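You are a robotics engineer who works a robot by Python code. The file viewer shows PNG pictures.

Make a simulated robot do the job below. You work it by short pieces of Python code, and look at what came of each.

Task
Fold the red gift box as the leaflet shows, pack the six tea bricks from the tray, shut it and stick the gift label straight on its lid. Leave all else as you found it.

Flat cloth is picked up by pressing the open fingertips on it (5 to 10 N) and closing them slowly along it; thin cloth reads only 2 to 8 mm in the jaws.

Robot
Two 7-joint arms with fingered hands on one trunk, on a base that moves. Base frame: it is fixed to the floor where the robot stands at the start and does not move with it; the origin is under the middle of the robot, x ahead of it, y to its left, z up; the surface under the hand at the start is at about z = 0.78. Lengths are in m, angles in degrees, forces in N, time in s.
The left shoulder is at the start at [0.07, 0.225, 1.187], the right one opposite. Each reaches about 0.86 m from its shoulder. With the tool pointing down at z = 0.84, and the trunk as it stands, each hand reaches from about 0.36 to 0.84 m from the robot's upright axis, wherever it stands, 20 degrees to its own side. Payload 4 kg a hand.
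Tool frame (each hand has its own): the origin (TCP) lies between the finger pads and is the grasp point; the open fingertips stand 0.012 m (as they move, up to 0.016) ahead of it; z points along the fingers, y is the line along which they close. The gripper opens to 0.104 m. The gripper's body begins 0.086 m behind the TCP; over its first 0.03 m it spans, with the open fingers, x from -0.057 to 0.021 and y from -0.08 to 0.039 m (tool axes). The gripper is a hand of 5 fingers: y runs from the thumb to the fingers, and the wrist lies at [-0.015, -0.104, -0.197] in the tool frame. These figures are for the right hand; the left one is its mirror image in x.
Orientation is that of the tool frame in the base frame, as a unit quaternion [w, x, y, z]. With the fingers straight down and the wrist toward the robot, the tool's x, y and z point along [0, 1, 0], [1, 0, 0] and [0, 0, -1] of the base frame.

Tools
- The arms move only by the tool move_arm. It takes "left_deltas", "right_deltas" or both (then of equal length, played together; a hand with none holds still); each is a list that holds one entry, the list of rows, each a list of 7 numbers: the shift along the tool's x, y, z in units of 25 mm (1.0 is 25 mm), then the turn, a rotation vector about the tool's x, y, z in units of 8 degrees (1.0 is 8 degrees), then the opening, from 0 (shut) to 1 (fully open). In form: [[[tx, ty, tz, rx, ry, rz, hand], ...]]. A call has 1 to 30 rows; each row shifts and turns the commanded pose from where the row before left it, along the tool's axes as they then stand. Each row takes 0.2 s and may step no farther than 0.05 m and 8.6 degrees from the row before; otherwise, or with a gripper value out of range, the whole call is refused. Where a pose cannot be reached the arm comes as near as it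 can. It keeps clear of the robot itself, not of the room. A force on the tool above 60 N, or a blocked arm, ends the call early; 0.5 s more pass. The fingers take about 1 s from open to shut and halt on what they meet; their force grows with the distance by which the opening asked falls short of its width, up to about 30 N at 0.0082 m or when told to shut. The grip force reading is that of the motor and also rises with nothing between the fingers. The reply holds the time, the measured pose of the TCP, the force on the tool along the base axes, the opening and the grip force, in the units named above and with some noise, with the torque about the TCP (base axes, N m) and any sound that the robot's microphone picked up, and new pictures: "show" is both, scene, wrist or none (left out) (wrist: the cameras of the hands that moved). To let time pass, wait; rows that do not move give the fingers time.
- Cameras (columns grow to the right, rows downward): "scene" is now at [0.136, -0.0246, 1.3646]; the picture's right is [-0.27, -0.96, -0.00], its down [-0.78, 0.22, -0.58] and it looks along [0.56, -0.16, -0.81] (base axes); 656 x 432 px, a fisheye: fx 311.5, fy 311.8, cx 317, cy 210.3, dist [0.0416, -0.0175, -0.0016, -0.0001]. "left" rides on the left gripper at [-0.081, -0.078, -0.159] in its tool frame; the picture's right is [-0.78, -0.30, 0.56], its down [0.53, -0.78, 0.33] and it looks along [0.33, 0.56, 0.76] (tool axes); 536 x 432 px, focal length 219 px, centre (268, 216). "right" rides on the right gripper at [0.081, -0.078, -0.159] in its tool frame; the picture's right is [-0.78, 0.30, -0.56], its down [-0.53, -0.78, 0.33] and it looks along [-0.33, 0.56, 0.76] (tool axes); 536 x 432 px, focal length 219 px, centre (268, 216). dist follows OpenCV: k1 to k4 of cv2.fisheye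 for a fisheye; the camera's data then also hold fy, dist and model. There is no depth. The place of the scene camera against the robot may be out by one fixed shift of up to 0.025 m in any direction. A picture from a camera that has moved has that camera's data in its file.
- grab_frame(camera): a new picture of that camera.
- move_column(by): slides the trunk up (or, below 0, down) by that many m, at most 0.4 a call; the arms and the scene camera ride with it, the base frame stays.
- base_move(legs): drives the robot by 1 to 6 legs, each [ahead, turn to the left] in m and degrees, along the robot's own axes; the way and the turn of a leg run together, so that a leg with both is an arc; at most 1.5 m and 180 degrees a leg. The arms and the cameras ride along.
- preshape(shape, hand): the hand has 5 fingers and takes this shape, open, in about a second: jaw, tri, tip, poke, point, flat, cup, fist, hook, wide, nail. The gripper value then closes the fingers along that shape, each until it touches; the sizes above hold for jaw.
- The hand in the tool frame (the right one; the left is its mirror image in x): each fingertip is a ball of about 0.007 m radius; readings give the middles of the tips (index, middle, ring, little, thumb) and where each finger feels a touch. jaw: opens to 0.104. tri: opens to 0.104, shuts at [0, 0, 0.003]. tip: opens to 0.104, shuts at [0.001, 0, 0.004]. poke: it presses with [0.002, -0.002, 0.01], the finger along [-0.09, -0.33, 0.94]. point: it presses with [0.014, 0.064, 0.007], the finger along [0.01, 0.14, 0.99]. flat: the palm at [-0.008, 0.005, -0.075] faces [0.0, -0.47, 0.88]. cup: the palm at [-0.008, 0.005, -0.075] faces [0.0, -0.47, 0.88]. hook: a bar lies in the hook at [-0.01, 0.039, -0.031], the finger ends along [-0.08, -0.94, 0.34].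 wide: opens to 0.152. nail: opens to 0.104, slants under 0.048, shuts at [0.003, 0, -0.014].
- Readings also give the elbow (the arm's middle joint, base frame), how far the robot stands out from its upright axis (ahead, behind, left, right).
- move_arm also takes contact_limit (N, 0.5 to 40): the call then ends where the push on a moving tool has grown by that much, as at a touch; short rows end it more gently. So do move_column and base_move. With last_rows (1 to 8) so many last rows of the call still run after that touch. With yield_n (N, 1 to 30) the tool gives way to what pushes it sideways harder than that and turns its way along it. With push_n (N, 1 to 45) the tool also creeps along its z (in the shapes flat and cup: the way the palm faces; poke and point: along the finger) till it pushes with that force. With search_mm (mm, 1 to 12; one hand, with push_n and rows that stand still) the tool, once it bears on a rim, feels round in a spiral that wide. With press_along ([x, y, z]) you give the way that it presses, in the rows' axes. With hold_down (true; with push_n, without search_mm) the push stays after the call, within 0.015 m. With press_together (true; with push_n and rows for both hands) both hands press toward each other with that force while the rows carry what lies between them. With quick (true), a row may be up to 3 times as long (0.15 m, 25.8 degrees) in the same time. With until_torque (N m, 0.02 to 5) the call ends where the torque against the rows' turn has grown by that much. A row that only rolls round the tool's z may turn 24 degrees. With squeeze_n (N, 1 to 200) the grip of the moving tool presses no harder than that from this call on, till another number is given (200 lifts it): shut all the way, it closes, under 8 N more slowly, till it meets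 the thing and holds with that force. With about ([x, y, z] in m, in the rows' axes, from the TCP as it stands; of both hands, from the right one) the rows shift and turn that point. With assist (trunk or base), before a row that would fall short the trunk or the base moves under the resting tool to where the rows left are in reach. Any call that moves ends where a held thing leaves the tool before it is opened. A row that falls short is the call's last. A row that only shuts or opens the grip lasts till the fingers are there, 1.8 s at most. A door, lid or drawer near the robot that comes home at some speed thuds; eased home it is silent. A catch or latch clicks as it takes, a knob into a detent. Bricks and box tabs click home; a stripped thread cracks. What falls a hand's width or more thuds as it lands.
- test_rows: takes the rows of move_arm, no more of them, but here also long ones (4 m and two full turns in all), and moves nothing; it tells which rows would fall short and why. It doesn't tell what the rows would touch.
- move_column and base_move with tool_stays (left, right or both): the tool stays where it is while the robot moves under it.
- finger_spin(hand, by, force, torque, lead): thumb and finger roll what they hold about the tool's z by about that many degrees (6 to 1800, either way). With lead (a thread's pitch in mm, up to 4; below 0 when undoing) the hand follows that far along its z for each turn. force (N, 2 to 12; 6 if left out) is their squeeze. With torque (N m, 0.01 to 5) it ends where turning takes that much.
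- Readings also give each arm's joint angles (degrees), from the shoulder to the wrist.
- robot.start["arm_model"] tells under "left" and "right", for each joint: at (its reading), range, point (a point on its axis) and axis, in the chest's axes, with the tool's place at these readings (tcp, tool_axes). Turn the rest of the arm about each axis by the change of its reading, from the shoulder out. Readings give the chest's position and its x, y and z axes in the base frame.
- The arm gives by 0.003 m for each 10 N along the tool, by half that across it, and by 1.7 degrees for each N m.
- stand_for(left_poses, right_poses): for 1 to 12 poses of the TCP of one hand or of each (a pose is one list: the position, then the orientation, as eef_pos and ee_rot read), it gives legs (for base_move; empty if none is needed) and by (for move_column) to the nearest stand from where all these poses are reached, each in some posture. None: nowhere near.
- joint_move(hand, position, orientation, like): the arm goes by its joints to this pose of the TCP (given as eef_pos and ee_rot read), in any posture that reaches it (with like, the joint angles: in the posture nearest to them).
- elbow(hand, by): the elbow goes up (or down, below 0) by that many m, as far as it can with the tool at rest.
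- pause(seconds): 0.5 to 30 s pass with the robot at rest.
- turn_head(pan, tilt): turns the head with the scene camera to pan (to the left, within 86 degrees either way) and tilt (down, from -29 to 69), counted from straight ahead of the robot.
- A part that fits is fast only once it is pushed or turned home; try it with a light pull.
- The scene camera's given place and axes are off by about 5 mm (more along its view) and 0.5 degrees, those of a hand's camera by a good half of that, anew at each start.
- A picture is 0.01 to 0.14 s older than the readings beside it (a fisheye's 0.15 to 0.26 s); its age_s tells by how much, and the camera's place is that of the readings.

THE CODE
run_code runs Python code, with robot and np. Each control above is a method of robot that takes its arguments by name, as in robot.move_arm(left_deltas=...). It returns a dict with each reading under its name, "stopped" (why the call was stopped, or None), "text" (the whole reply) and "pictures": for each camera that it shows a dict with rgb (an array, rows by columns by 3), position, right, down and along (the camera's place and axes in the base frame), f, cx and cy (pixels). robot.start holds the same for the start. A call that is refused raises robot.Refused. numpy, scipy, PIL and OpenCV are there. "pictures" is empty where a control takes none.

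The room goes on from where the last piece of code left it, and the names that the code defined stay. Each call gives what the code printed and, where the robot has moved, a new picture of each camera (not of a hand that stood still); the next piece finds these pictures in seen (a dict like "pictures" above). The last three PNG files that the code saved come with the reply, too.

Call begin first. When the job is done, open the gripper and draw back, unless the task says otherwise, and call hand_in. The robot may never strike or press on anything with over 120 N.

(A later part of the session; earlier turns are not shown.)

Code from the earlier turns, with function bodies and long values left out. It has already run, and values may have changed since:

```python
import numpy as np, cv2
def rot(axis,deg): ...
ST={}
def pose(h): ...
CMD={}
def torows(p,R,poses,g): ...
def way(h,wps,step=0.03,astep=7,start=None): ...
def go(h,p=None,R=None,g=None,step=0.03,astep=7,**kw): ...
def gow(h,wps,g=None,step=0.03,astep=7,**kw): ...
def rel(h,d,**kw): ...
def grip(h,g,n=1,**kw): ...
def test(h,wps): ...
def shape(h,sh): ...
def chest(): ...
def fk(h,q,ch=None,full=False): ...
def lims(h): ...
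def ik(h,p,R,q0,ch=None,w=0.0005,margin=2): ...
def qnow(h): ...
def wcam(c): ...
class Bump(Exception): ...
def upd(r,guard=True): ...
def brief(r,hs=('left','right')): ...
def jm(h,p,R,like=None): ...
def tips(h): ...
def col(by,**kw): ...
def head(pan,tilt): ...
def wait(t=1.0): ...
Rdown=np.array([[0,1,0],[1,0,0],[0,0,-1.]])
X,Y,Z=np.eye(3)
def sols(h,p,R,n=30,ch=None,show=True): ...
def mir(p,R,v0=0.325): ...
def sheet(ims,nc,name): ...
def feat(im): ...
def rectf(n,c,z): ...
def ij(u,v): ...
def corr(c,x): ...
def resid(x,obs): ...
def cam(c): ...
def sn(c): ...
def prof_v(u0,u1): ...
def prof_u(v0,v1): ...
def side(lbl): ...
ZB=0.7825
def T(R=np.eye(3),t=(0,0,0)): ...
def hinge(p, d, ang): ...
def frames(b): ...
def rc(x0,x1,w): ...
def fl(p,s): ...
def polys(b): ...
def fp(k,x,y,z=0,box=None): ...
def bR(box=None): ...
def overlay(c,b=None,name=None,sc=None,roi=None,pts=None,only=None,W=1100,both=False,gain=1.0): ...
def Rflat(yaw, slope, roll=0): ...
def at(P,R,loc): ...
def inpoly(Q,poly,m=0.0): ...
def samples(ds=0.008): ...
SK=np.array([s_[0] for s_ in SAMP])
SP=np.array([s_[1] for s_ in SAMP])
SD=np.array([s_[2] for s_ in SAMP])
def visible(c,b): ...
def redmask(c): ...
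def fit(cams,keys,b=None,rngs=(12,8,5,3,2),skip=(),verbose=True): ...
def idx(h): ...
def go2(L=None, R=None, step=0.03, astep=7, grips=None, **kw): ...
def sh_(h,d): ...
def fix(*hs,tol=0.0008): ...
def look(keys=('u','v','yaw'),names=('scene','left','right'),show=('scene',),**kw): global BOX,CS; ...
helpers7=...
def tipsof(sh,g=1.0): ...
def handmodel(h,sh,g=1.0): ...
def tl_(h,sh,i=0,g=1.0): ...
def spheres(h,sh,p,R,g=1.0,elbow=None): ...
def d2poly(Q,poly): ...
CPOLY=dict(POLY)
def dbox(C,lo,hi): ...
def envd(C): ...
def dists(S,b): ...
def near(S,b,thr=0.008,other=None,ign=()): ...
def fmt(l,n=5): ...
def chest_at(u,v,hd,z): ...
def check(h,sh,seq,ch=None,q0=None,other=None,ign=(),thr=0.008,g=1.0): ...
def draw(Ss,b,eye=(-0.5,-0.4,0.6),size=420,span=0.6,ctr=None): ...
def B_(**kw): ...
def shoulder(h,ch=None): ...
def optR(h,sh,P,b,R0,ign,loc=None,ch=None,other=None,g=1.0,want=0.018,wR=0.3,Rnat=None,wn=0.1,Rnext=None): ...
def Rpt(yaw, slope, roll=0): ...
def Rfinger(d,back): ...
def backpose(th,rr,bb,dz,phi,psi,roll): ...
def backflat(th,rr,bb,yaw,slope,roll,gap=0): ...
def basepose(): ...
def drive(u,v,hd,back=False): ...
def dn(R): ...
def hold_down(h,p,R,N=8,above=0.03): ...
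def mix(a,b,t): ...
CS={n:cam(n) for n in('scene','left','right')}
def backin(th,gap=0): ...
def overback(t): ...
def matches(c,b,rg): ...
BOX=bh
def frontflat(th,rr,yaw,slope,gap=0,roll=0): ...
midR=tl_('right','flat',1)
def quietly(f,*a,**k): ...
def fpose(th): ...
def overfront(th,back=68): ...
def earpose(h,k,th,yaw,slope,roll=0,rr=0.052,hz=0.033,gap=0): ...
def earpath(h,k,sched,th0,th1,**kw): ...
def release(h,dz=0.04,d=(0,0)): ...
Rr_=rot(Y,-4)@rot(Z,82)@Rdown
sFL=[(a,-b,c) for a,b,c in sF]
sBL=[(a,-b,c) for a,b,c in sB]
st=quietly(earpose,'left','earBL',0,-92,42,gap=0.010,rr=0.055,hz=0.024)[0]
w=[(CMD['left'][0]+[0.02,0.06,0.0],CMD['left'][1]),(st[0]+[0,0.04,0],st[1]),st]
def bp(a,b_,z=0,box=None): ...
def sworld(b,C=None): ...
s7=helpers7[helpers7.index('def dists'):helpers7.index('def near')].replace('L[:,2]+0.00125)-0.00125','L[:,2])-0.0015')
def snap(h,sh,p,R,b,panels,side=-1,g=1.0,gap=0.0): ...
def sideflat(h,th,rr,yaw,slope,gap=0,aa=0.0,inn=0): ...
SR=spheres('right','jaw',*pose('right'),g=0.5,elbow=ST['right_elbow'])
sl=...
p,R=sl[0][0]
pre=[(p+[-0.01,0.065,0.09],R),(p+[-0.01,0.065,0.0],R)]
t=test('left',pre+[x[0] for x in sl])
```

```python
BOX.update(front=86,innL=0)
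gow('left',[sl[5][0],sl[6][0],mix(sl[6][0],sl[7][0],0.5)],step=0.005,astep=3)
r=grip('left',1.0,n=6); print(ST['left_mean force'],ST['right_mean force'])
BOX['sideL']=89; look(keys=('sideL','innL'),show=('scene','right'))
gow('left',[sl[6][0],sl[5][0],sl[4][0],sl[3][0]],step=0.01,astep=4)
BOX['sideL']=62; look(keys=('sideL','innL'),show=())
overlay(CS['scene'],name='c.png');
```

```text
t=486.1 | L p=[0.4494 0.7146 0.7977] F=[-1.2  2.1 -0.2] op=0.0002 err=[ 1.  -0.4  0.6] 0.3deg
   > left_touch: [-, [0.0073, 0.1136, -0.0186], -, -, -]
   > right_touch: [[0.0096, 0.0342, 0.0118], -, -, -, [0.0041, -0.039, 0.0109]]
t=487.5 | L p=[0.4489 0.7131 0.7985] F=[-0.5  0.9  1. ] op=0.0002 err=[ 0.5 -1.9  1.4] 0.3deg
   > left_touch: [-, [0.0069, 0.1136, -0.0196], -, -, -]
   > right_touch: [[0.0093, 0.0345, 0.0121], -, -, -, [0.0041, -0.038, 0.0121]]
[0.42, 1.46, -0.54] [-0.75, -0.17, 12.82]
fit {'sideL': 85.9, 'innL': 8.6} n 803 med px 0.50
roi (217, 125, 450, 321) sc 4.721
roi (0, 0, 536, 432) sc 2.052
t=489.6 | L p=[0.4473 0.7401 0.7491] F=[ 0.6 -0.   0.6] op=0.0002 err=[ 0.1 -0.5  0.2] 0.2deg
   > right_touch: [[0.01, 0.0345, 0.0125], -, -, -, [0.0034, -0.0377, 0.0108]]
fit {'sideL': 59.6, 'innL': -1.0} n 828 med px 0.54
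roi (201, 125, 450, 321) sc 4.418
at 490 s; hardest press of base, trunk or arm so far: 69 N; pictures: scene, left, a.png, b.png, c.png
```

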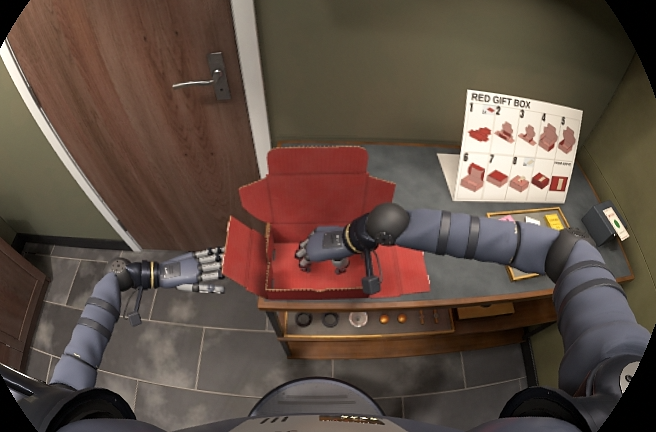

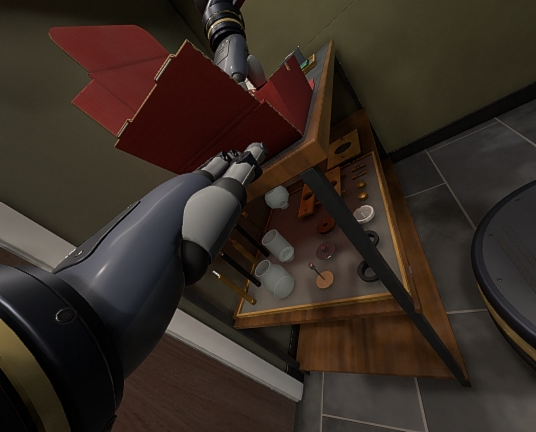

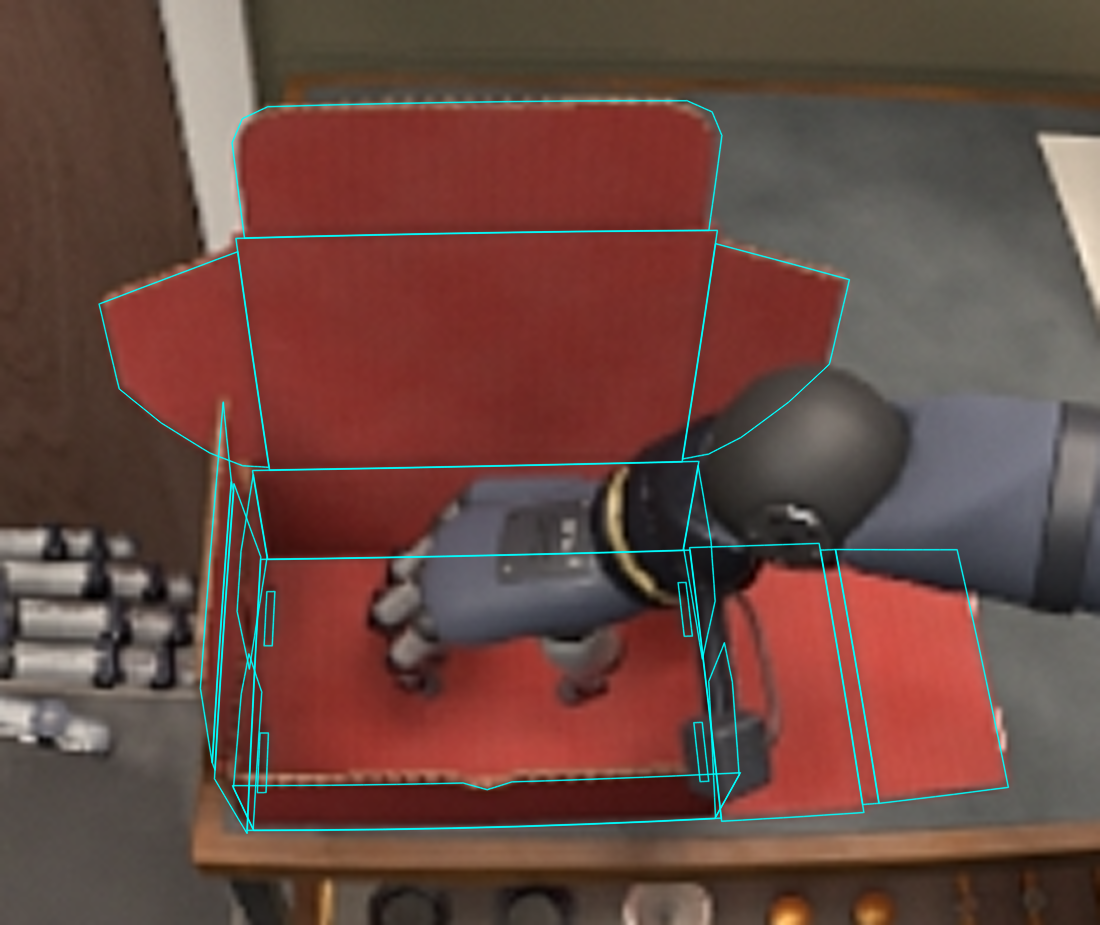

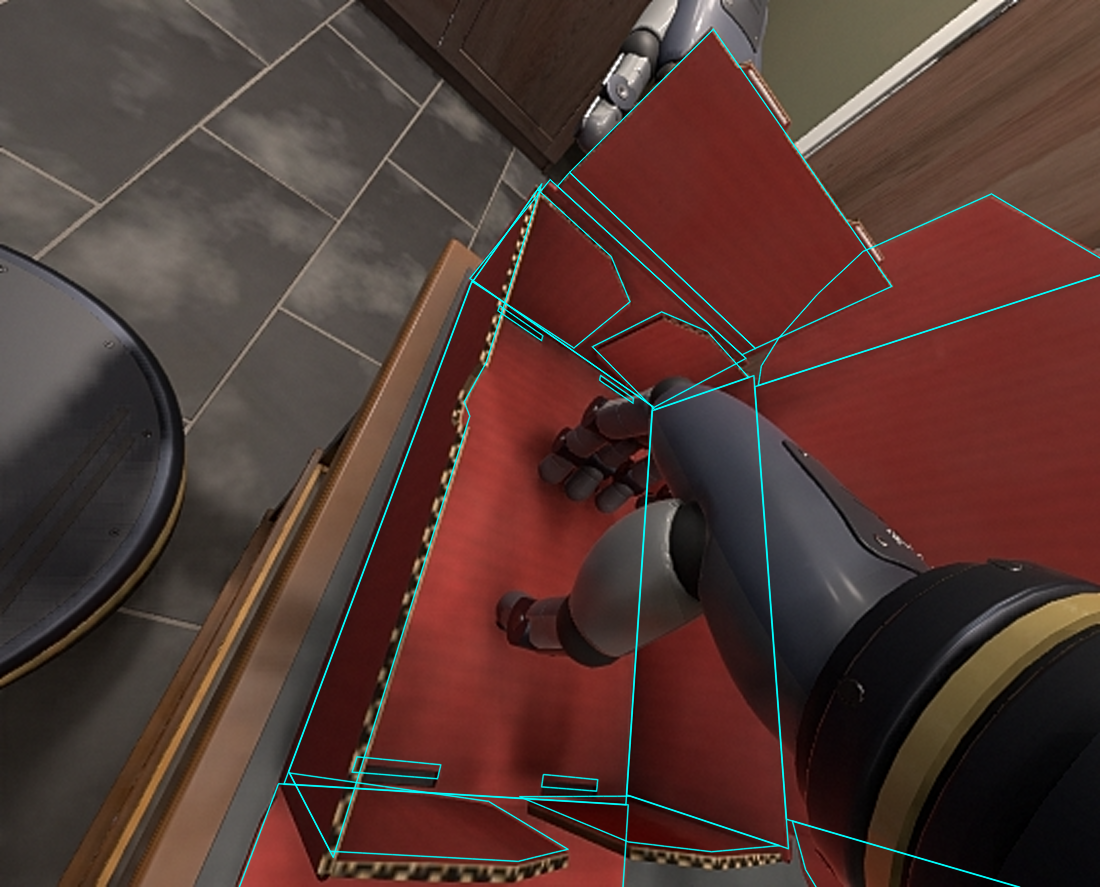

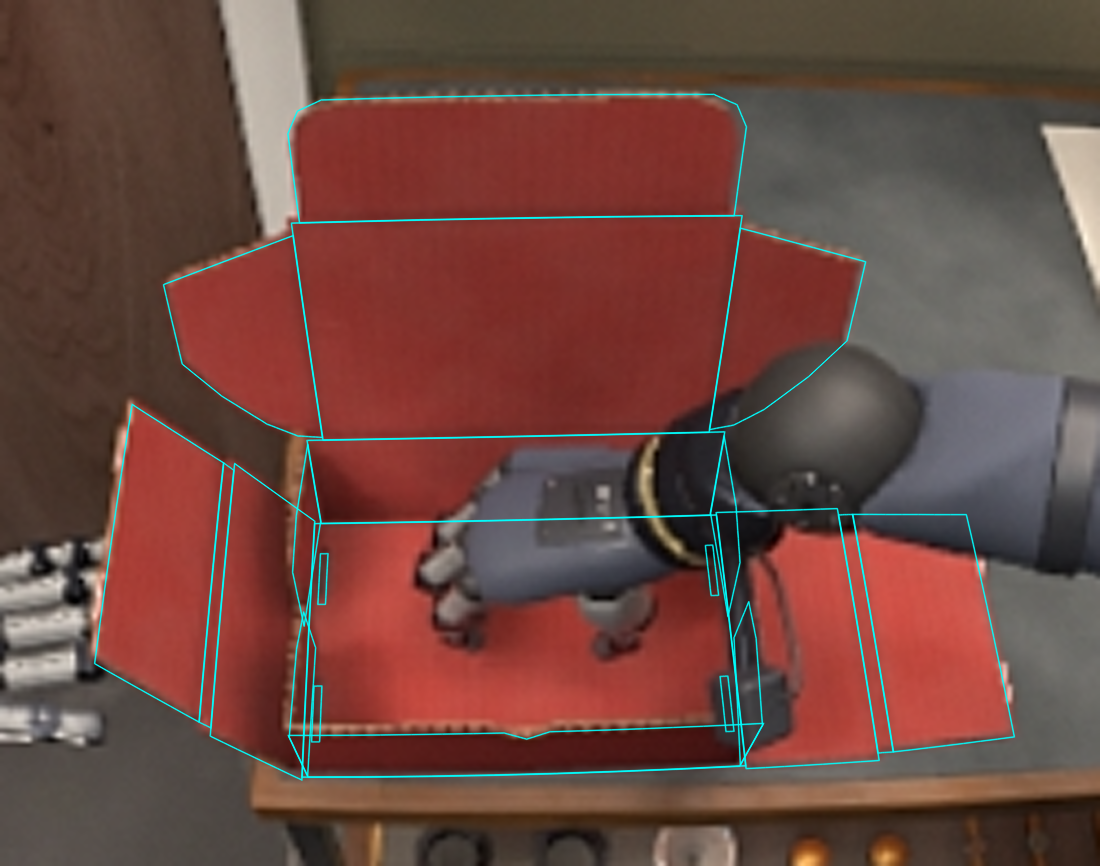

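```python
BOX.update(innL=0,front=87)
go('left',CMD['left'][0]+[-0.01,0.07,0.0]); go('left',[0.42,0.82,0.93],rot(Z,-80)@Rdown); shape('left','jaw'); grip('left',0.75)
release('right',0.05); gow('right',[CMD['right'][0]+[-0.015,0,0.06],([0.44,0.26,0.92],Rr_),([0.36,0.20,0.88],rot(Z,40)@Rdown)]); shape('right','flat')
look(keys=('u','v','yaw','front','back','sideL'),show=(),rngs=(4,2,2))
Rl=bR()@rot(Y,5)@rot(Z,-86)@Rdown
ent=at(bp(-0.04,0.0,0.014),Rl,[0,0,0.003])
w=[(ent[0]+[-0.02,0.2,0.17],Rl),(ent[0]+[0,0,0.15],Rl),(ent[0]+[0,0,0.04],Rl),ent]
check('left','jaw',[(x,BOX) for x in way('left',w+[(ent[0]+[-0.015,0,0],Rl)],0.05,20)],thr=0.015,g=0.75)
test('left',w+[(ent[0]+[-0.07,0,0],Rl)])
```

```text
t=490.8 | L p=[0.4385 0.8108 0.7525] F=[ 0.7 -0.4 -0.5] op=0.0002 err=[1.3 0.3 3.6] 0.2deg
   > right_touch: [[0.0098, 0.035, 0.0118], -, -, -, [0.0039, -0.038, 0.011]]
t=492.8 | L p=[0.421  0.8183 0.9297] F=[ 0.4 -0.6  0. ] op=0.0002 err=[ 1.  -1.7 -0.3] 0.3deg
   > right_touch: [[0.0097, 0.0354, 0.0117], -, -, -, [0.0047, -0.0384, 0.0117]]
t=493.7 | L p=[0.4211 0.8179 0.9296] F=[-0.3 -0.9  0.4] op=0.0975 err=[ 1.1 -2.1 -0.4] 0.3deg
   > right_touch: [[0.0096, 0.0354, 0.0118], -, -, -, [0.0047, -0.0388, 0.0119]]
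t=495.1 | L p=[0.4214 0.8186 0.9297] F=[-0.7 -0.1  0.2] op=0.0752 err=[ 1.4 -1.4 -0.3] 0.4deg
   > right_touch: [-, -, -, -, [0.0036, -0.0376, 0.0121]]
t=496.6 | R p=[0.4788 0.4868 0.8404] F=[ 0.3 -0.3 -0.2] op=0.0525 err=[-0.2 -0.8 -3.8] 0.2deg
t=502.1 | R p=[0.3603 0.1988 0.8801] F=[0.3 0.6 0. ] op=0.0521 err=[ 0.3 -1.2  0.1] 0.3deg
t=503.0 | R p=[0.3605 0.199  0.88  ] F=[-0.1  0.6  0. ] op=0.0960 err=[ 0.5 -1.   0. ] 0.5deg
fit {'u': 0.4845, 'v': 0.4999, 'yaw': 1.2, 'front': 85.7, 'back': 82.7, 'sideL': 58.5} n 1097 med px 0.50
0 ik 0mm [  9  63  -8 119  97 -82 -50] | 
1 ik 0mm [ 19  58 -15 121  94 -86 -42] | 
2 ik 0mm [ 27  51 -21 121  92 -90 -35] | 
3 ik 0mm [ 31  45 -27 122  87 -90 -30] | 
4 ik 0mm [ 34  39 -32 121  82 -90 -25] | 
5 ik 0mm [ 36  33 -36 120  77 -90 -22] | 
6 ik 0mm [ 39  27 -41 117  72 -90 -19] | 
7 ik 0mm [ 41  21 -44 114  68 -89 -17] | 
8 ik 0mm [ 37  22 -46 112  65 -85 -20] | 
9 ik 0mm [ 34  23 -48 109  63 -81 -24] | 
10 ik 0mm [ 31  23 -49 106  61 -77 -28] | 
11 ik 0mm [ 28  23 -50 101  60 -73 -32] | base/middle3:5 base/index3:6 table/middle3:7 base/ring3:7 base/thumb3:7
12 ik 0mm [ 26  24 -51 104  59 -73 -31] | base/middle3:5 front/thumb3:6 front/index3:6 base/index3:6 front/thumb2:7
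every row is in reach
left fingertips at the last pose, as now bent (base frame): [[0.474, 0.345, 0.797], [0.491, 0.342, 0.795], [0.507, 0.339, 0.798], [0.524, 0.335, 0.81], [0.496, 0.436, 0.798]]
at 503 s; hardest press of base, trunk or arm so far: 69 N; pictures: scene, right, left
```

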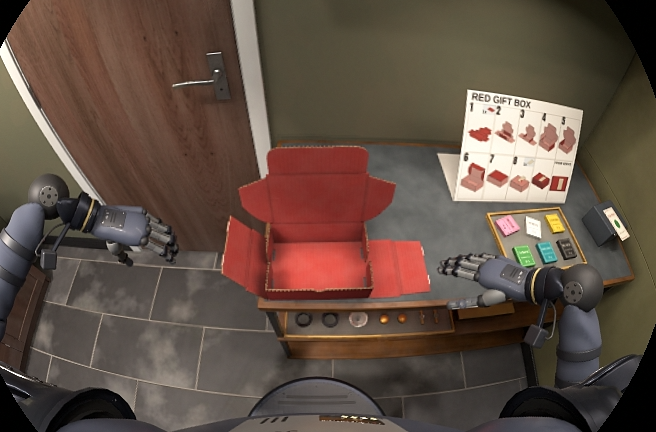

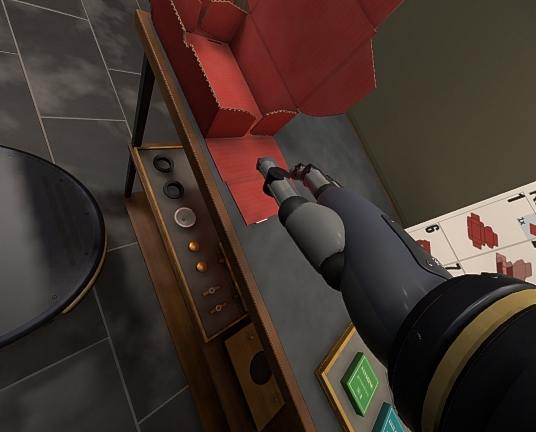

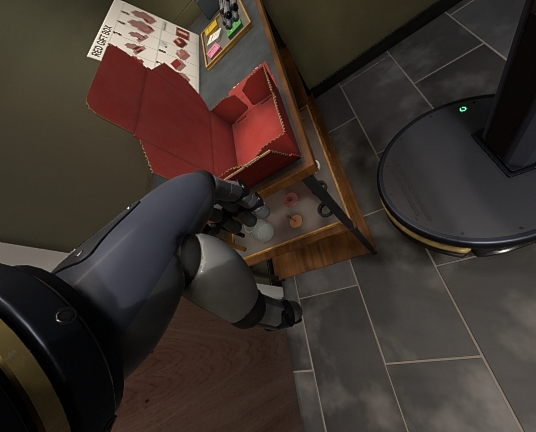

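```python
gow('left',w[:3]); fix('left'); go('left',*ent,step=0.012)
go('left',ent[0]+[-0.071,0,0],step=0.005)
go('left',CMD['left'][0]+[0.03,0,0],step=0.01)
BOX['u']-=0.05
look(keys=('u','v','yaw','front','back','sideL'),show=('scene',))
```

```text
t=506.8 | L p=[0.4441 0.4969 0.8404] F=[0.9 0.  0.4] op=0.0768 err=[-0.6 -2.2  0.9] 0.3deg
t=508.0 | L p=[0.4446 0.4995 0.8393] F=[-0.7 -0.1  0.1] op=0.0768 err=[-0.1  0.4 -0.2] 0.3deg
t=509.2 | L p=[0.4444 0.4992 0.8002] F=[-0.6  0.5  0.3] op=0.0768 err=[-0.3  0.   0.7] 0.3deg
t=512.5 | L p=[0.3746 0.501  0.8   ] F=[0.  0.6 0.2] op=0.0771 err=[0.9 1.9 0.5] 0.3deg
t=513.5 | L p=[0.4056 0.5004 0.7991] F=[ 0.6 -0.3  0.5] op=0.0771 err=[ 1.9  1.3 -0.4] 0.4deg
fit {'u': 0.4358, 'v': 0.5015, 'yaw': 2.2, 'front': 86.4, 'back': 82.0, 'sideL': 59.8} n 812 med px 0.57
roi (198, 144, 452, 344) sc 4.331
at 514 s; hardest press of base, trunk or arm so far: 69 N; pictures: scene, left, a.png
```

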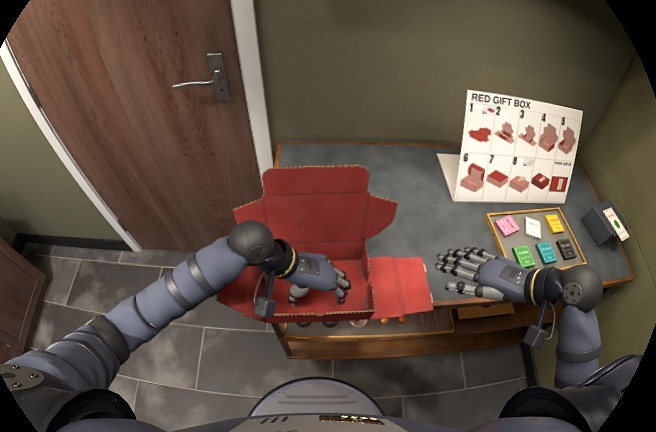

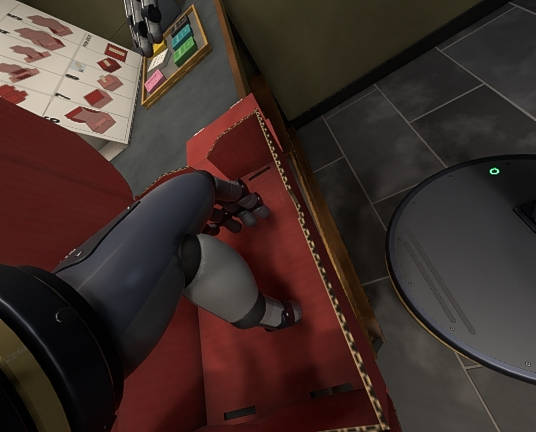

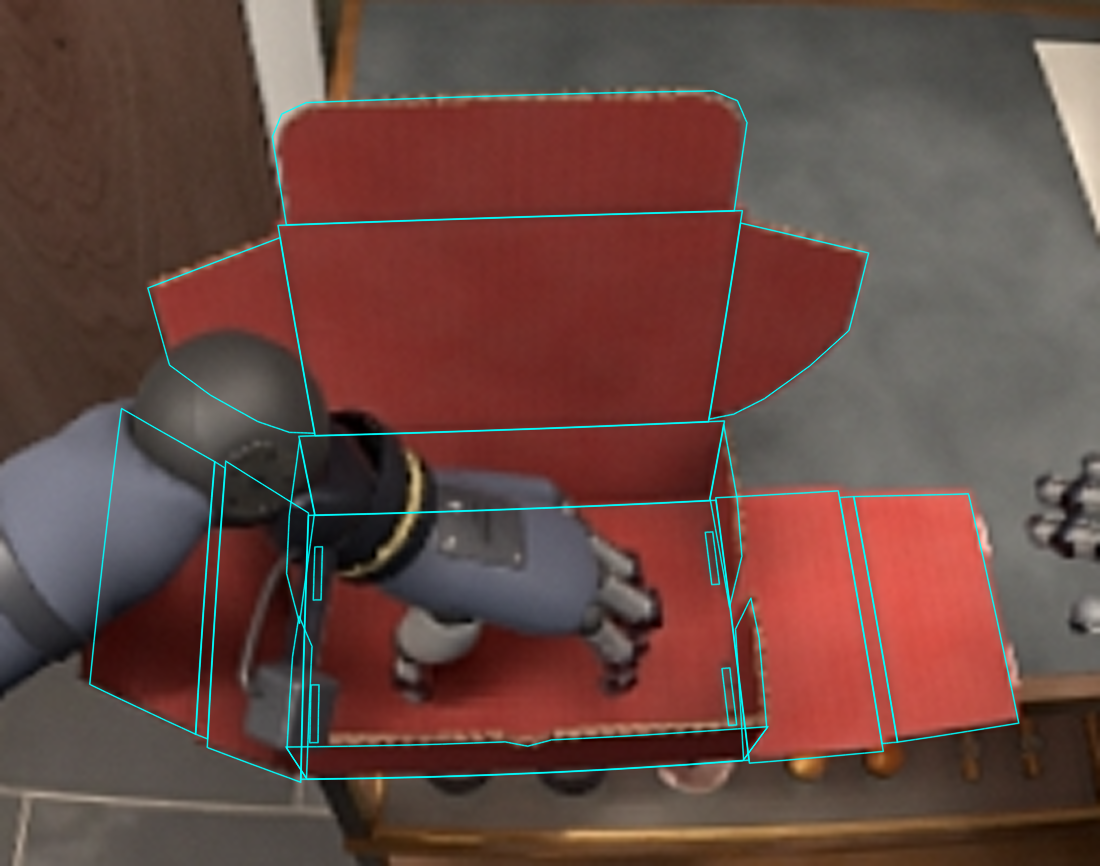

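```python
go('left',CMD['left'][0]+[-0.041,0,0],rot(Z,-2)@CMD['left'][1],step=0.005); go('left',CMD['left'][0]+[0.03,0,0.008],step=0.01)
grip('left',0.4)
BOX['u']-=0.01
look(keys=('u','v','yaw'),show=())
Rl=bR()@rot(Y,-3)@rot(Z,-85)@Rdown
holdL=at(bp(0.0,0.04,0.006),Rl,[0,0,0.003])
hold_down('left',*holdL,N=14,above=0.02)
SL=spheres('left','jaw',*pose('left'),g=0.4,elbow=ST['left_elbow']); print(fmt(near(SL,B_(innR=90,sideR=90),0.025),12))
look(keys=('u','v','yaw'),show=('scene',),rngs=(4,2,2))
def sideflat2(th,rr,aa,yaw,slope,roll=0,gap=0):
    b=B_(sideR=th); R=bR()@Rflat(yaw,slope,roll); P=fp('sideR',rr,aa,-0.012,b)
    ps,info=snap('right','flat',*at(P,R,midR),b,['sideR','stripR','innR'],gap=gap); print(th,info[1:],round(info[0],3))
    return ps,b
sr=[sideflat2(*a) for a in [(0,0.10,-0.052,12,-6,0,0.008),(10,0.10,-0.052,12,-6,5),(22,0.095,-0.045,18,-5,10),(32,0.085,-0.015,35,-2,12),(43,0.07,0.0,50,2,10),(56,0.06,0.005,62,6,5),(70,0.057,0.005,72,12),(82,0.055,0.005,76,16),(91,0.055,0.005,76,20)]]
p,R=sr[0][0]; pre=[(p+[-0.045,-0.03,0.13],R),(p+[-0.045,-0.005,0.0],R)]
check('right','flat',[(x,BOX) for x in way('right',pre,0.05,20)]+sr,other=SL,thr=0.012)
t=test('right',pre+[x[0] for x in sr])
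```

```text
t=515.7 | L p=[0.3638 0.5009 0.7997] F=[-0.1  0.1  0.4] op=0.0771 err=[1.  1.8 0.2] 0.4deg
   > left_touch: [[-0.0117, 0.0461, 0.0045], -, -, -, -]
t=516.8 | L p=[0.3952 0.4997 0.8065] F=[ 0.9 -1.2 -0.7] op=0.0771 err=[ 2.5  0.5 -1. ] 0.4deg
t=518.2 | L p=[0.3951 0.4995 0.8066] F=[-0.5  0.1  0.2] op=0.0392 err=[ 2.4  0.4 -0.9] 0.4deg
fit {'u': 0.4255, 'v': 0.4986, 'yaw': 1.0} n 821 med px 0.72
t=519.1 | L p=[0.4266 0.5387 0.8111] F=[0.9 0.5 0.5] op=0.0396 err=[ 2.   0.1 -0.4] 0.3deg
t=519.6 | L p=[0.4261 0.5379 0.8119] F=[ 0.3  0.1 -1.4] op=0.0396 err=[ 1.5 -0.6  0.4] 0.2deg
t=523.0 | L p=[0.4247 0.5381 0.7952] F=[-0.6  3.1 15. ] op=0.0428 err=[ 0.1 -0.5 -4.3] 0.3deg
   > left_touch: [[-0.0106, 0.0288, 0.0122], -, -, -, [-0.0046, -0.0322, 0.0127]]
base/index3:2 base/middle3:2 base/thumb3:3 table/index3:4 table/middle3:5 table/thumb3:5 base/ring3:7 table/ring3:10 earFL/thumb1:11 earFL/thumb2:12 base/index2:14 base/middle2:15
fit {'u': 0.4253, 'v': 0.498, 'yaw': 1.0} n 892 med px 0.71
roi (198, 148, 454, 347) sc 4.297
0 ('innR', 'middle2', array([ 0.0284, -0.0701])) 0.001
10 ('innR', 'index3', array([ 0.0074, -0.0719])) -0.003
22 ('innR', 'index3', array([ 0.0108, -0.0708])) -0.01
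32 ('innR', 'index2', array([ 0.0157, -0.0459])) -0.01
43 ('innR', 'index2', array([ 0.0087, -0.03  ])) -0.004
56 ('sideR', 'index3', array([ 0.0617, -0.0197])) 0.001
70 ('sideR', 'middle3', array([0.057, 0.005])) 0.003
82 ('sideR', 'middle3', array([0.055, 0.005])) 0.004
91 ('sideR', 'middle3', array([0.055, 0.005])) 0.004
0 ik 0mm [ -40    9   33  141 -120   70  134] | 
1 ik 0mm [ -52   -8   34  138 -106   55  110] | 
2 ik 0mm [-59 -21  32 129 -80  50  80] | 
3 ik 0mm [-55 -21  31 120 -78  50  72] | 
4 ik 0mm [-51 -21  31 112 -76  51  65] | 
5 ik 0mm [-47 -21  32 102 -74  52  58] | 
6 ik 0mm [-42 -20  29 103 -79  47  63] | innR/index3:7 innR/index2:7 innR/middle2:8 innR/middle3:8 table/middle3:8
7 ik 0mm [-45 -18  27 107 -81  47  72] | innR/index3:-0 stripR/index3:3 innR/index2:3 innR/middle2:5 innR/middle3:5
8 ik 0mm [-45 -12  26 110 -85  50  84] | innR/index3:-0 innR/index2:0 stripR/index3:4 stripR/index2:7 table/ring3:8
9 ik 0mm [-37   4  23 109 -91  59 100] | innR/index2:0 innR/index3:0 innR/index1:2 stripR/index3:4 sideR/index3:7
10 ik 0mm [-29  15  19 108 -94  68 105] | innR/index2:0 innR/index3:0 stripR/index3:0 sideR/index3:1 stripR/index2:3
11 ik 0mm [-22  22  14 108 -97  74 105] | sideR/index3:0 stripR/index3:1 innR/index3:2 innR/index2:2 stripR/index2:2
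12 ik 0mm [ -16   27    9  109 -101   79  105] | sideR/middle3:-0 sideR/index3:2 stripR/index3:4 stripR/middle3:5 innR/index3:6
13 ik 0mm [ -12   29    5  111 -104   82  109] | sideR/middle3:0 sideR/index3:4 stripR/middle3:7 stripR/index3:7 innR/index3:10
14 ik 0mm [ -11   30    3  114 -109   83  115] | sideR/middle3:0 earBR/middle3:3 earFR/index3:4 sideR/index3:5 earFR/middle3:6
every row is in reach
right fingertips at the last pose, as now bent (base frame): [[0.489, 0.263, 0.839], [0.515, 0.262, 0.834], [0.529, 0.244, 0.838], [0.538, 0.212, 0.847], [0.445, 0.239, 0.855]]
at 523 s; hardest press of base, trunk or arm so far: 69 N; pictures: scene, left, a.png
```

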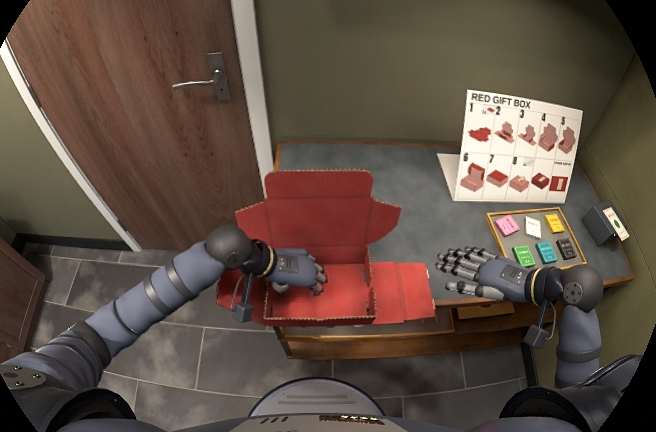

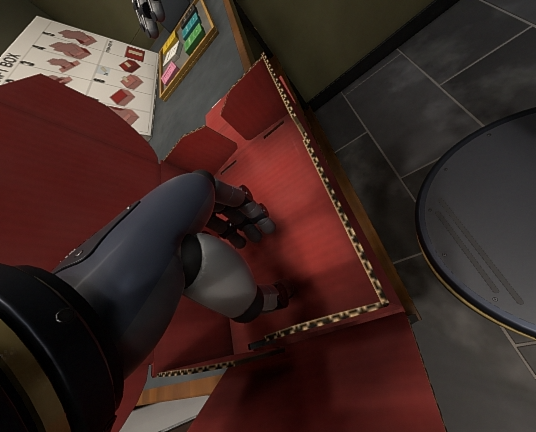

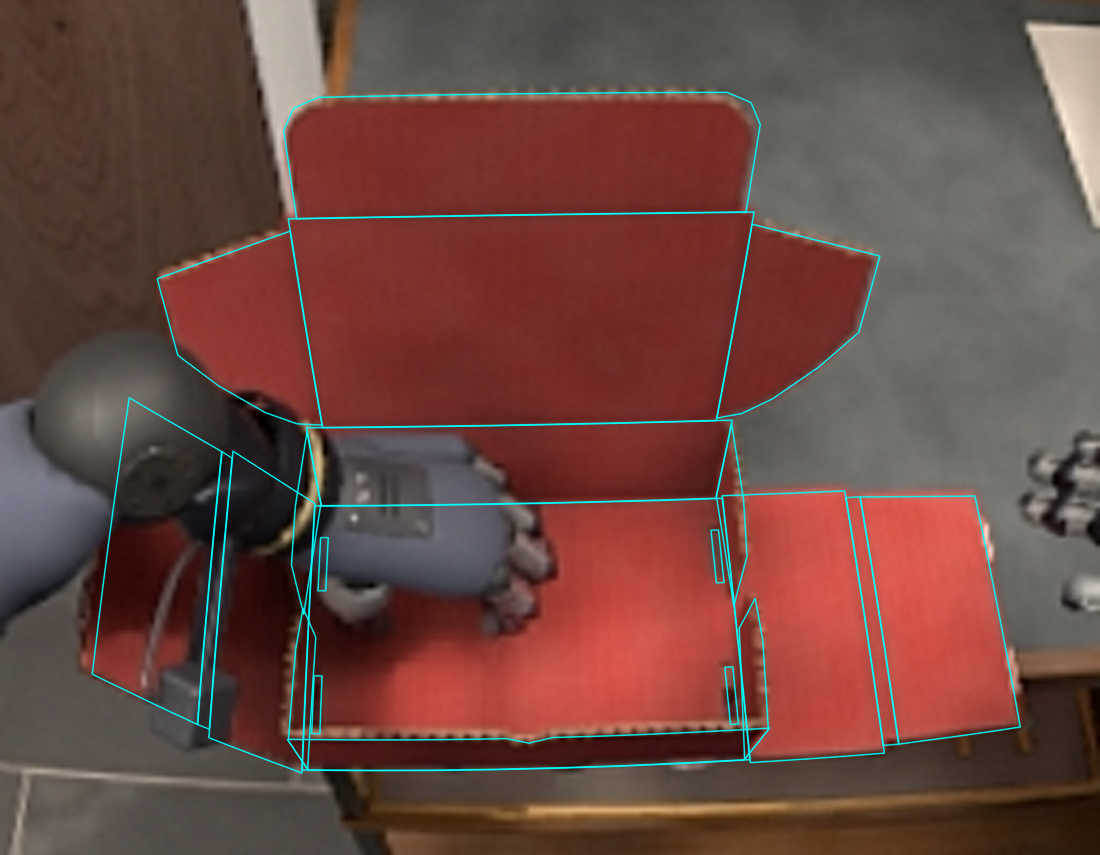

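```python
go('right',*pre[0]); fix('right'); go('right',*pre[1],step=0.02); go('right',*sr[0][0],step=0.012); print(tips('right'),qnow('right'))
gow('right',[x[0] for x in sr[1:6]],step=0.008,astep=3)
r=grip('right',1.0,n=3); print(ST['left_mean force'],ST['right_mean force'])
BOX['sideR']=57; look(keys=('u','v','yaw','sideR','innR','sideL'),show=('scene','left'))
```

```text
t=524.9 | R p=[0.2531 0.2519 0.8153] F=[0.1 0.3 0.7] op=0.0960 err=[-1.7 -0.4 -1.3] 0.2deg
   > left_touch: [[-0.01, 0.0284, 0.0119], -, -, -, [-0.004, -0.031, 0.0122]]
t=526.2 | R p=[0.2567 0.2531 0.8165] F=[-0.8  0.3 -0.5] op=0.0960 err=[ 1.9  0.9 -0.1] 0.2deg
   > left_touch: [[-0.0105, 0.0284, 0.0132], -, -, -, [-0.0032, -0.0319, 0.0118]]
t=528.0 | R p=[0.2565 0.2761 0.6855] F=[0.3 0.1 0.4] op=0.0960 err=[ 1.7 -1.1 -1.1] 0.2deg
   > left_touch: [[-0.0102, 0.0304, 0.0126], -, -, -, [-0.0035, -0.0331, 0.0126]]
t=529.3 | R p=[0.3032 0.2805 0.6873] F=[ 0.7 -0.1 -0.5] op=0.0960 err=[ 3.4 -1.8  0.7] 0.2deg
   > left_touch: [[-0.0104, 0.0303, 0.0111], -, -, -, [-0.0045, -0.0314, 0.0121]]
[[0.3656 0.3063 0.7615]
 [0.3805 0.2862 0.7623]
 [0.377  0.2637 0.7615]
 [0.357  0.2356 0.7581]
 [0.316  0.3241 0.7586]] [-49.    2.1   7.8 102.8 -45.9  25.1  44.7]
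t=534.4 | R p=[0.3786 0.274  0.7668] F=[-0.1 -0.5 -0.7] op=0.0960 err=[ 1.6 -0.1 -0.7] 0.5deg
   > left_touch: [[-0.0104, 0.03, 0.0116], -, -, -, [-0.0036, -0.0324, 0.012]]
   > right_touch: [[0.016, 0.101, -0.02], -, -, -, -]
t=535.5 | R p=[0.3778 0.2723 0.7688] F=[-0.5 -1.3 -2.1] op=0.0000 err=[ 0.7 -1.9  1.3] 0.5deg
   > left_touch: [[-0.01, 0.0297, 0.0121], -, -, -, [-0.004, -0.0318, 0.0112]]
   > right_touch: [[0.0162, 0.103, -0.0231], -, -, -, -]
[0.98, 0.15, 14.02] [-0.52, -0.99, -1.64]
fit {'u': 0.4271, 'v': 0.4981, 'yaw': 1.1, 'sideR': 56.1, 'innR': 3.5, 'sideL': 56.7} n 900 med px 0.74
roi (195, 148, 442, 346) sc 4.453
roi (0, 0, 536, 432) sc 2.052
at 535 s; hardest press of base, trunk or arm so far: 69 N; pictures: scene, right, left, a.png, b.png
```

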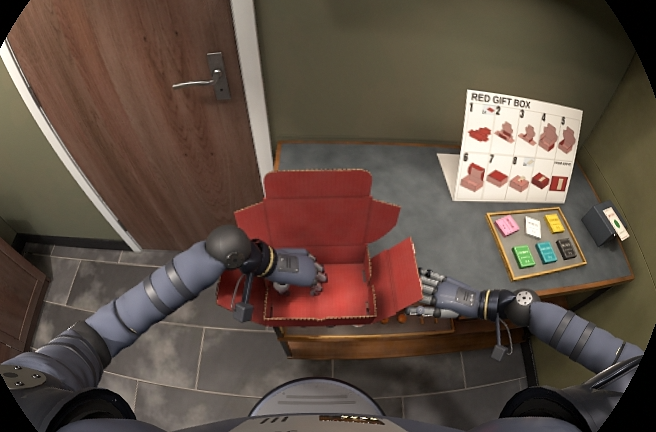

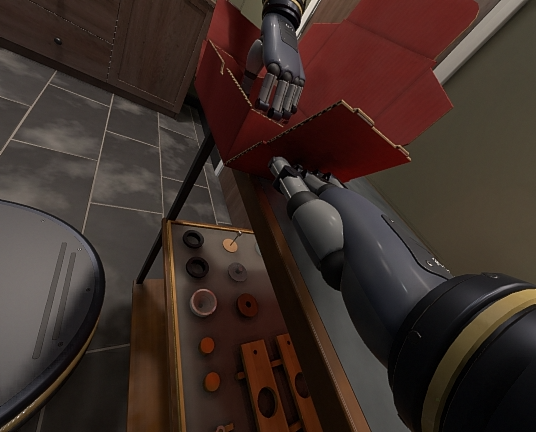

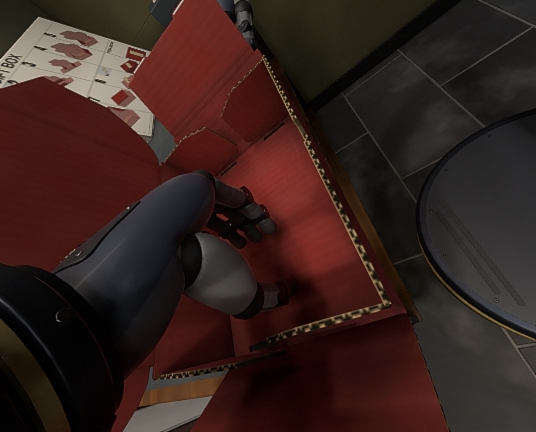

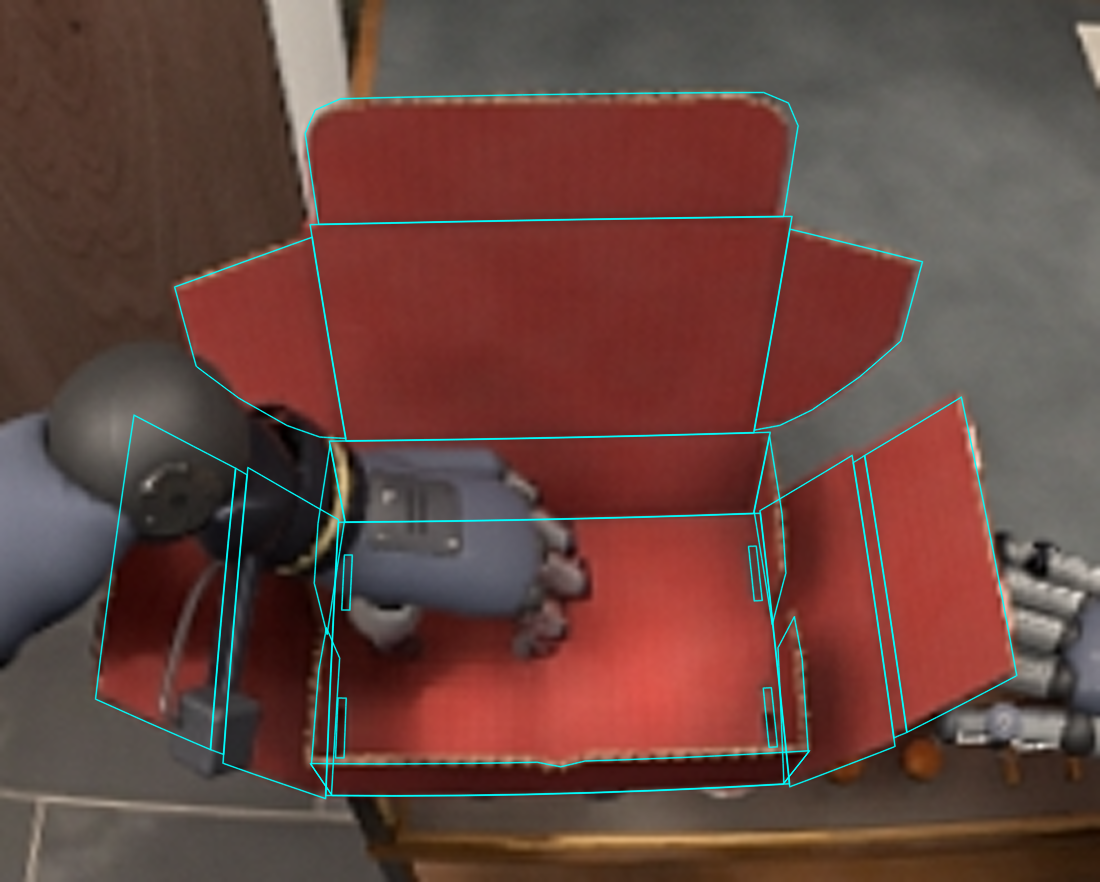

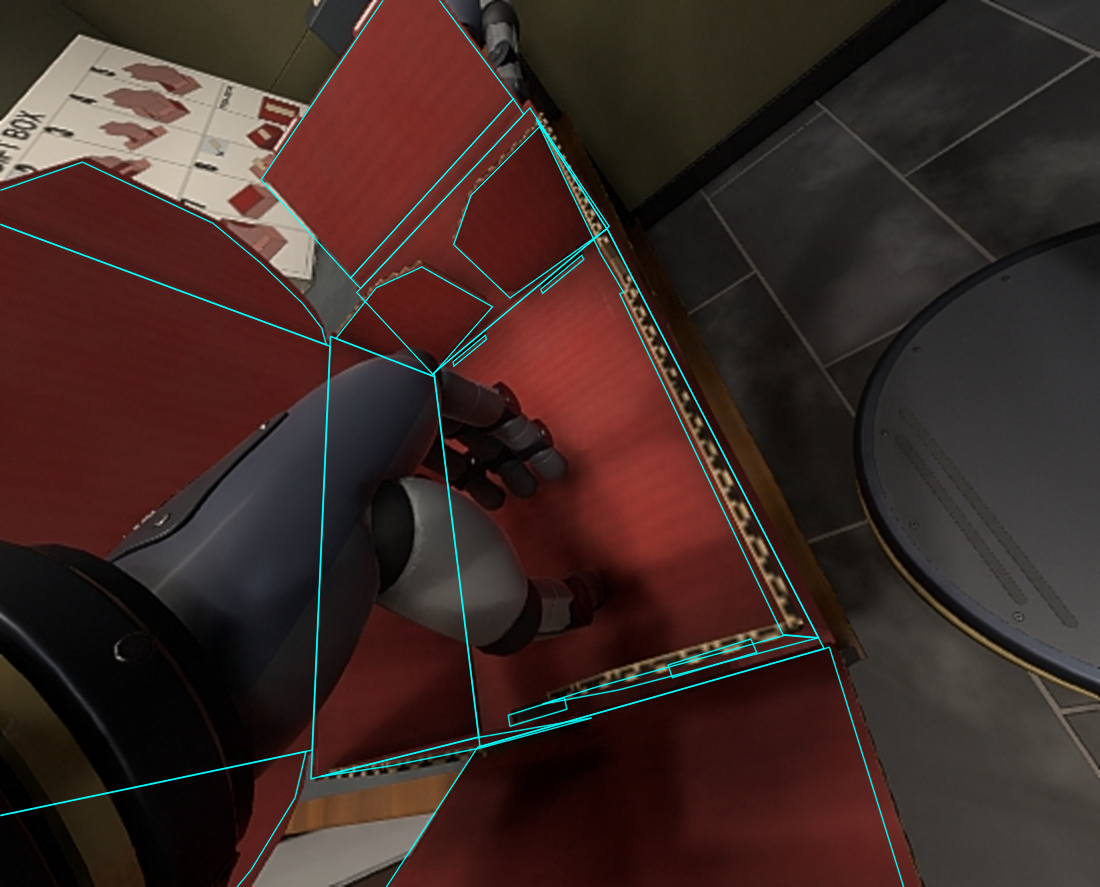

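```python
BOX['innR']=0
gow('right',[sr[6][0],sr[7][0],mix(sr[7][0],sr[8][0],0.8)],step=0.005,astep=3)
r=grip('right',1.0,n=6); print(ST['left_mean force'],ST['right_mean force'])
BOX['sideR']=89; look(keys=('sideR',),show=('left',))
gow('right',[sr[7][0],sr[6][0],sr[5][0],sr[4][0]],step=0.01,astep=4)
gow('right',[CMD['right'][0]+[-0.01,-0.08,0.01],([0.40,0.17,0.90],rot(X,35)@rot(Z,85)@Rdown)]); shape('right','jaw')
BOX['sideR']=60
release('left',0.02); go('left',at(bp(0.0,0.03,0.016),Rl,[0,0,0.003])[0],Rl,step=0.01)
go('left',CMD['left'][0]+[0.10,0,0],step=0.006); go('left',CMD['left'][0]+[-0.025,0,0],step=0.01)
BOX['u']+=0.075
look(keys=('u','v','yaw'),show=(),rngs=(14,10,6,3)); look(keys=('u','v','yaw','sideR','sideL','front','back'),show=('scene','right'),rngs=(5,3,2))
```

```text
t=538.0 | R p=[0.3997 0.2818 0.8005] F=[ 0.2 -1.8 -1.3] op=0.0000 err=[ 0.6 -2.5  0.7] 0.4deg
   > left_touch: [[-0.0097, 0.0288, 0.0116], -, -, -, [-0.0045, -0.0313, 0.011]]
   > right_touch: [-, [-0.0065, 0.1137, -0.0177], -, -, -]
t=539.6 | R p=[0.3999 0.2821 0.8007] F=[-0.1 -1.5  0.2] op=0.0000 err=[ 0.8 -2.2  0.9] 0.4deg
   > left_touch: [[-0.0102, 0.0293, 0.0123], -, -, -, [-0.0029, -0.0326, 0.0124]]
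   > right_touch: [-, [-0.0058, 0.1133, -0.0182], -, -, -]
[-0.63, 0.78, 13.48] [-0.42, -1.84, -0.47]
fit {'sideR': 91.4} n 746 med px 0.75
roi (0, 0, 536, 432) sc 2.052
t=542.4 | R p=[0.3576 0.2745 0.7559] F=[-0.3  0.2  0.2] op=0.0000 err=[ 0.9 -0.1  0.6] 0.4deg
   > left_touch: [[-0.0083, 0.0288, 0.0118], -, -, -, [-0.0038, -0.0324, 0.0125]]
t=544.7 | R p=[0.4024 0.1703 0.8991] F=[ 0.6  0.5 -0.1] op=0.0000 err=[ 2.4  0.3 -0.9] 0.3deg
   > left_touch: [[-0.0092, 0.0293, 0.0115], -, -, -, [-0.0042, -0.0332, 0.0118]]
t=545.6 | R p=[0.4024 0.1704 0.8992] F=[-0.2 -0.6  0.7] op=0.0994 err=[ 2.4  0.4 -0.8] 0.4deg
   > left_touch: [[-0.0093, 0.0287, 0.0121], -, -, -, [-0.0042, -0.0324, 0.0125]]
t=546.5 | L p=[0.4249 0.5393 0.8062] F=[-0.7  0.3 -1.6] op=0.0414 err=[ 0.2  1.2 -9. ] 0.3deg
t=547.3 | L p=[0.4263 0.5267 0.8024] F=[-0.1  0.5  0. ] op=0.0414 err=[-0.  -1.4  0.9] 0.3deg
t=551.1 | L p=[0.5253 0.5275 0.8047] F=[0.4 0.2 0.2] op=0.0408 err=[-1.1 -0.6  3.2] 0.4deg
   > left_touch: [-, -, -, [0.0475, 0.0326, -0.0106], -]
t=552.1 | L p=[0.5008 0.529  0.8046] F=[0.1 0.  1.2] op=0.0408 err=[-0.5  0.9  3.1] 0.4deg
fit {'u': 0.4976, 'v': 0.5056, 'yaw': -4.5} n 847 med px 0.81
fit {'u': 0.4976, 'v': 0.5057, 'yaw': -4.4, 'sideR': 57.9, 'sideL': 56.5, 'front': 86.3, 'back': 76.3} n 909 med px 0.48
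roi (195, 111, 431, 317) sc 4.661
roi (203, 132, 399, 277) sc 5.612
at 552 s; hardest press of base, trunk or arm so far: 69 N; pictures: scene, right, left, a.png, b.png
```

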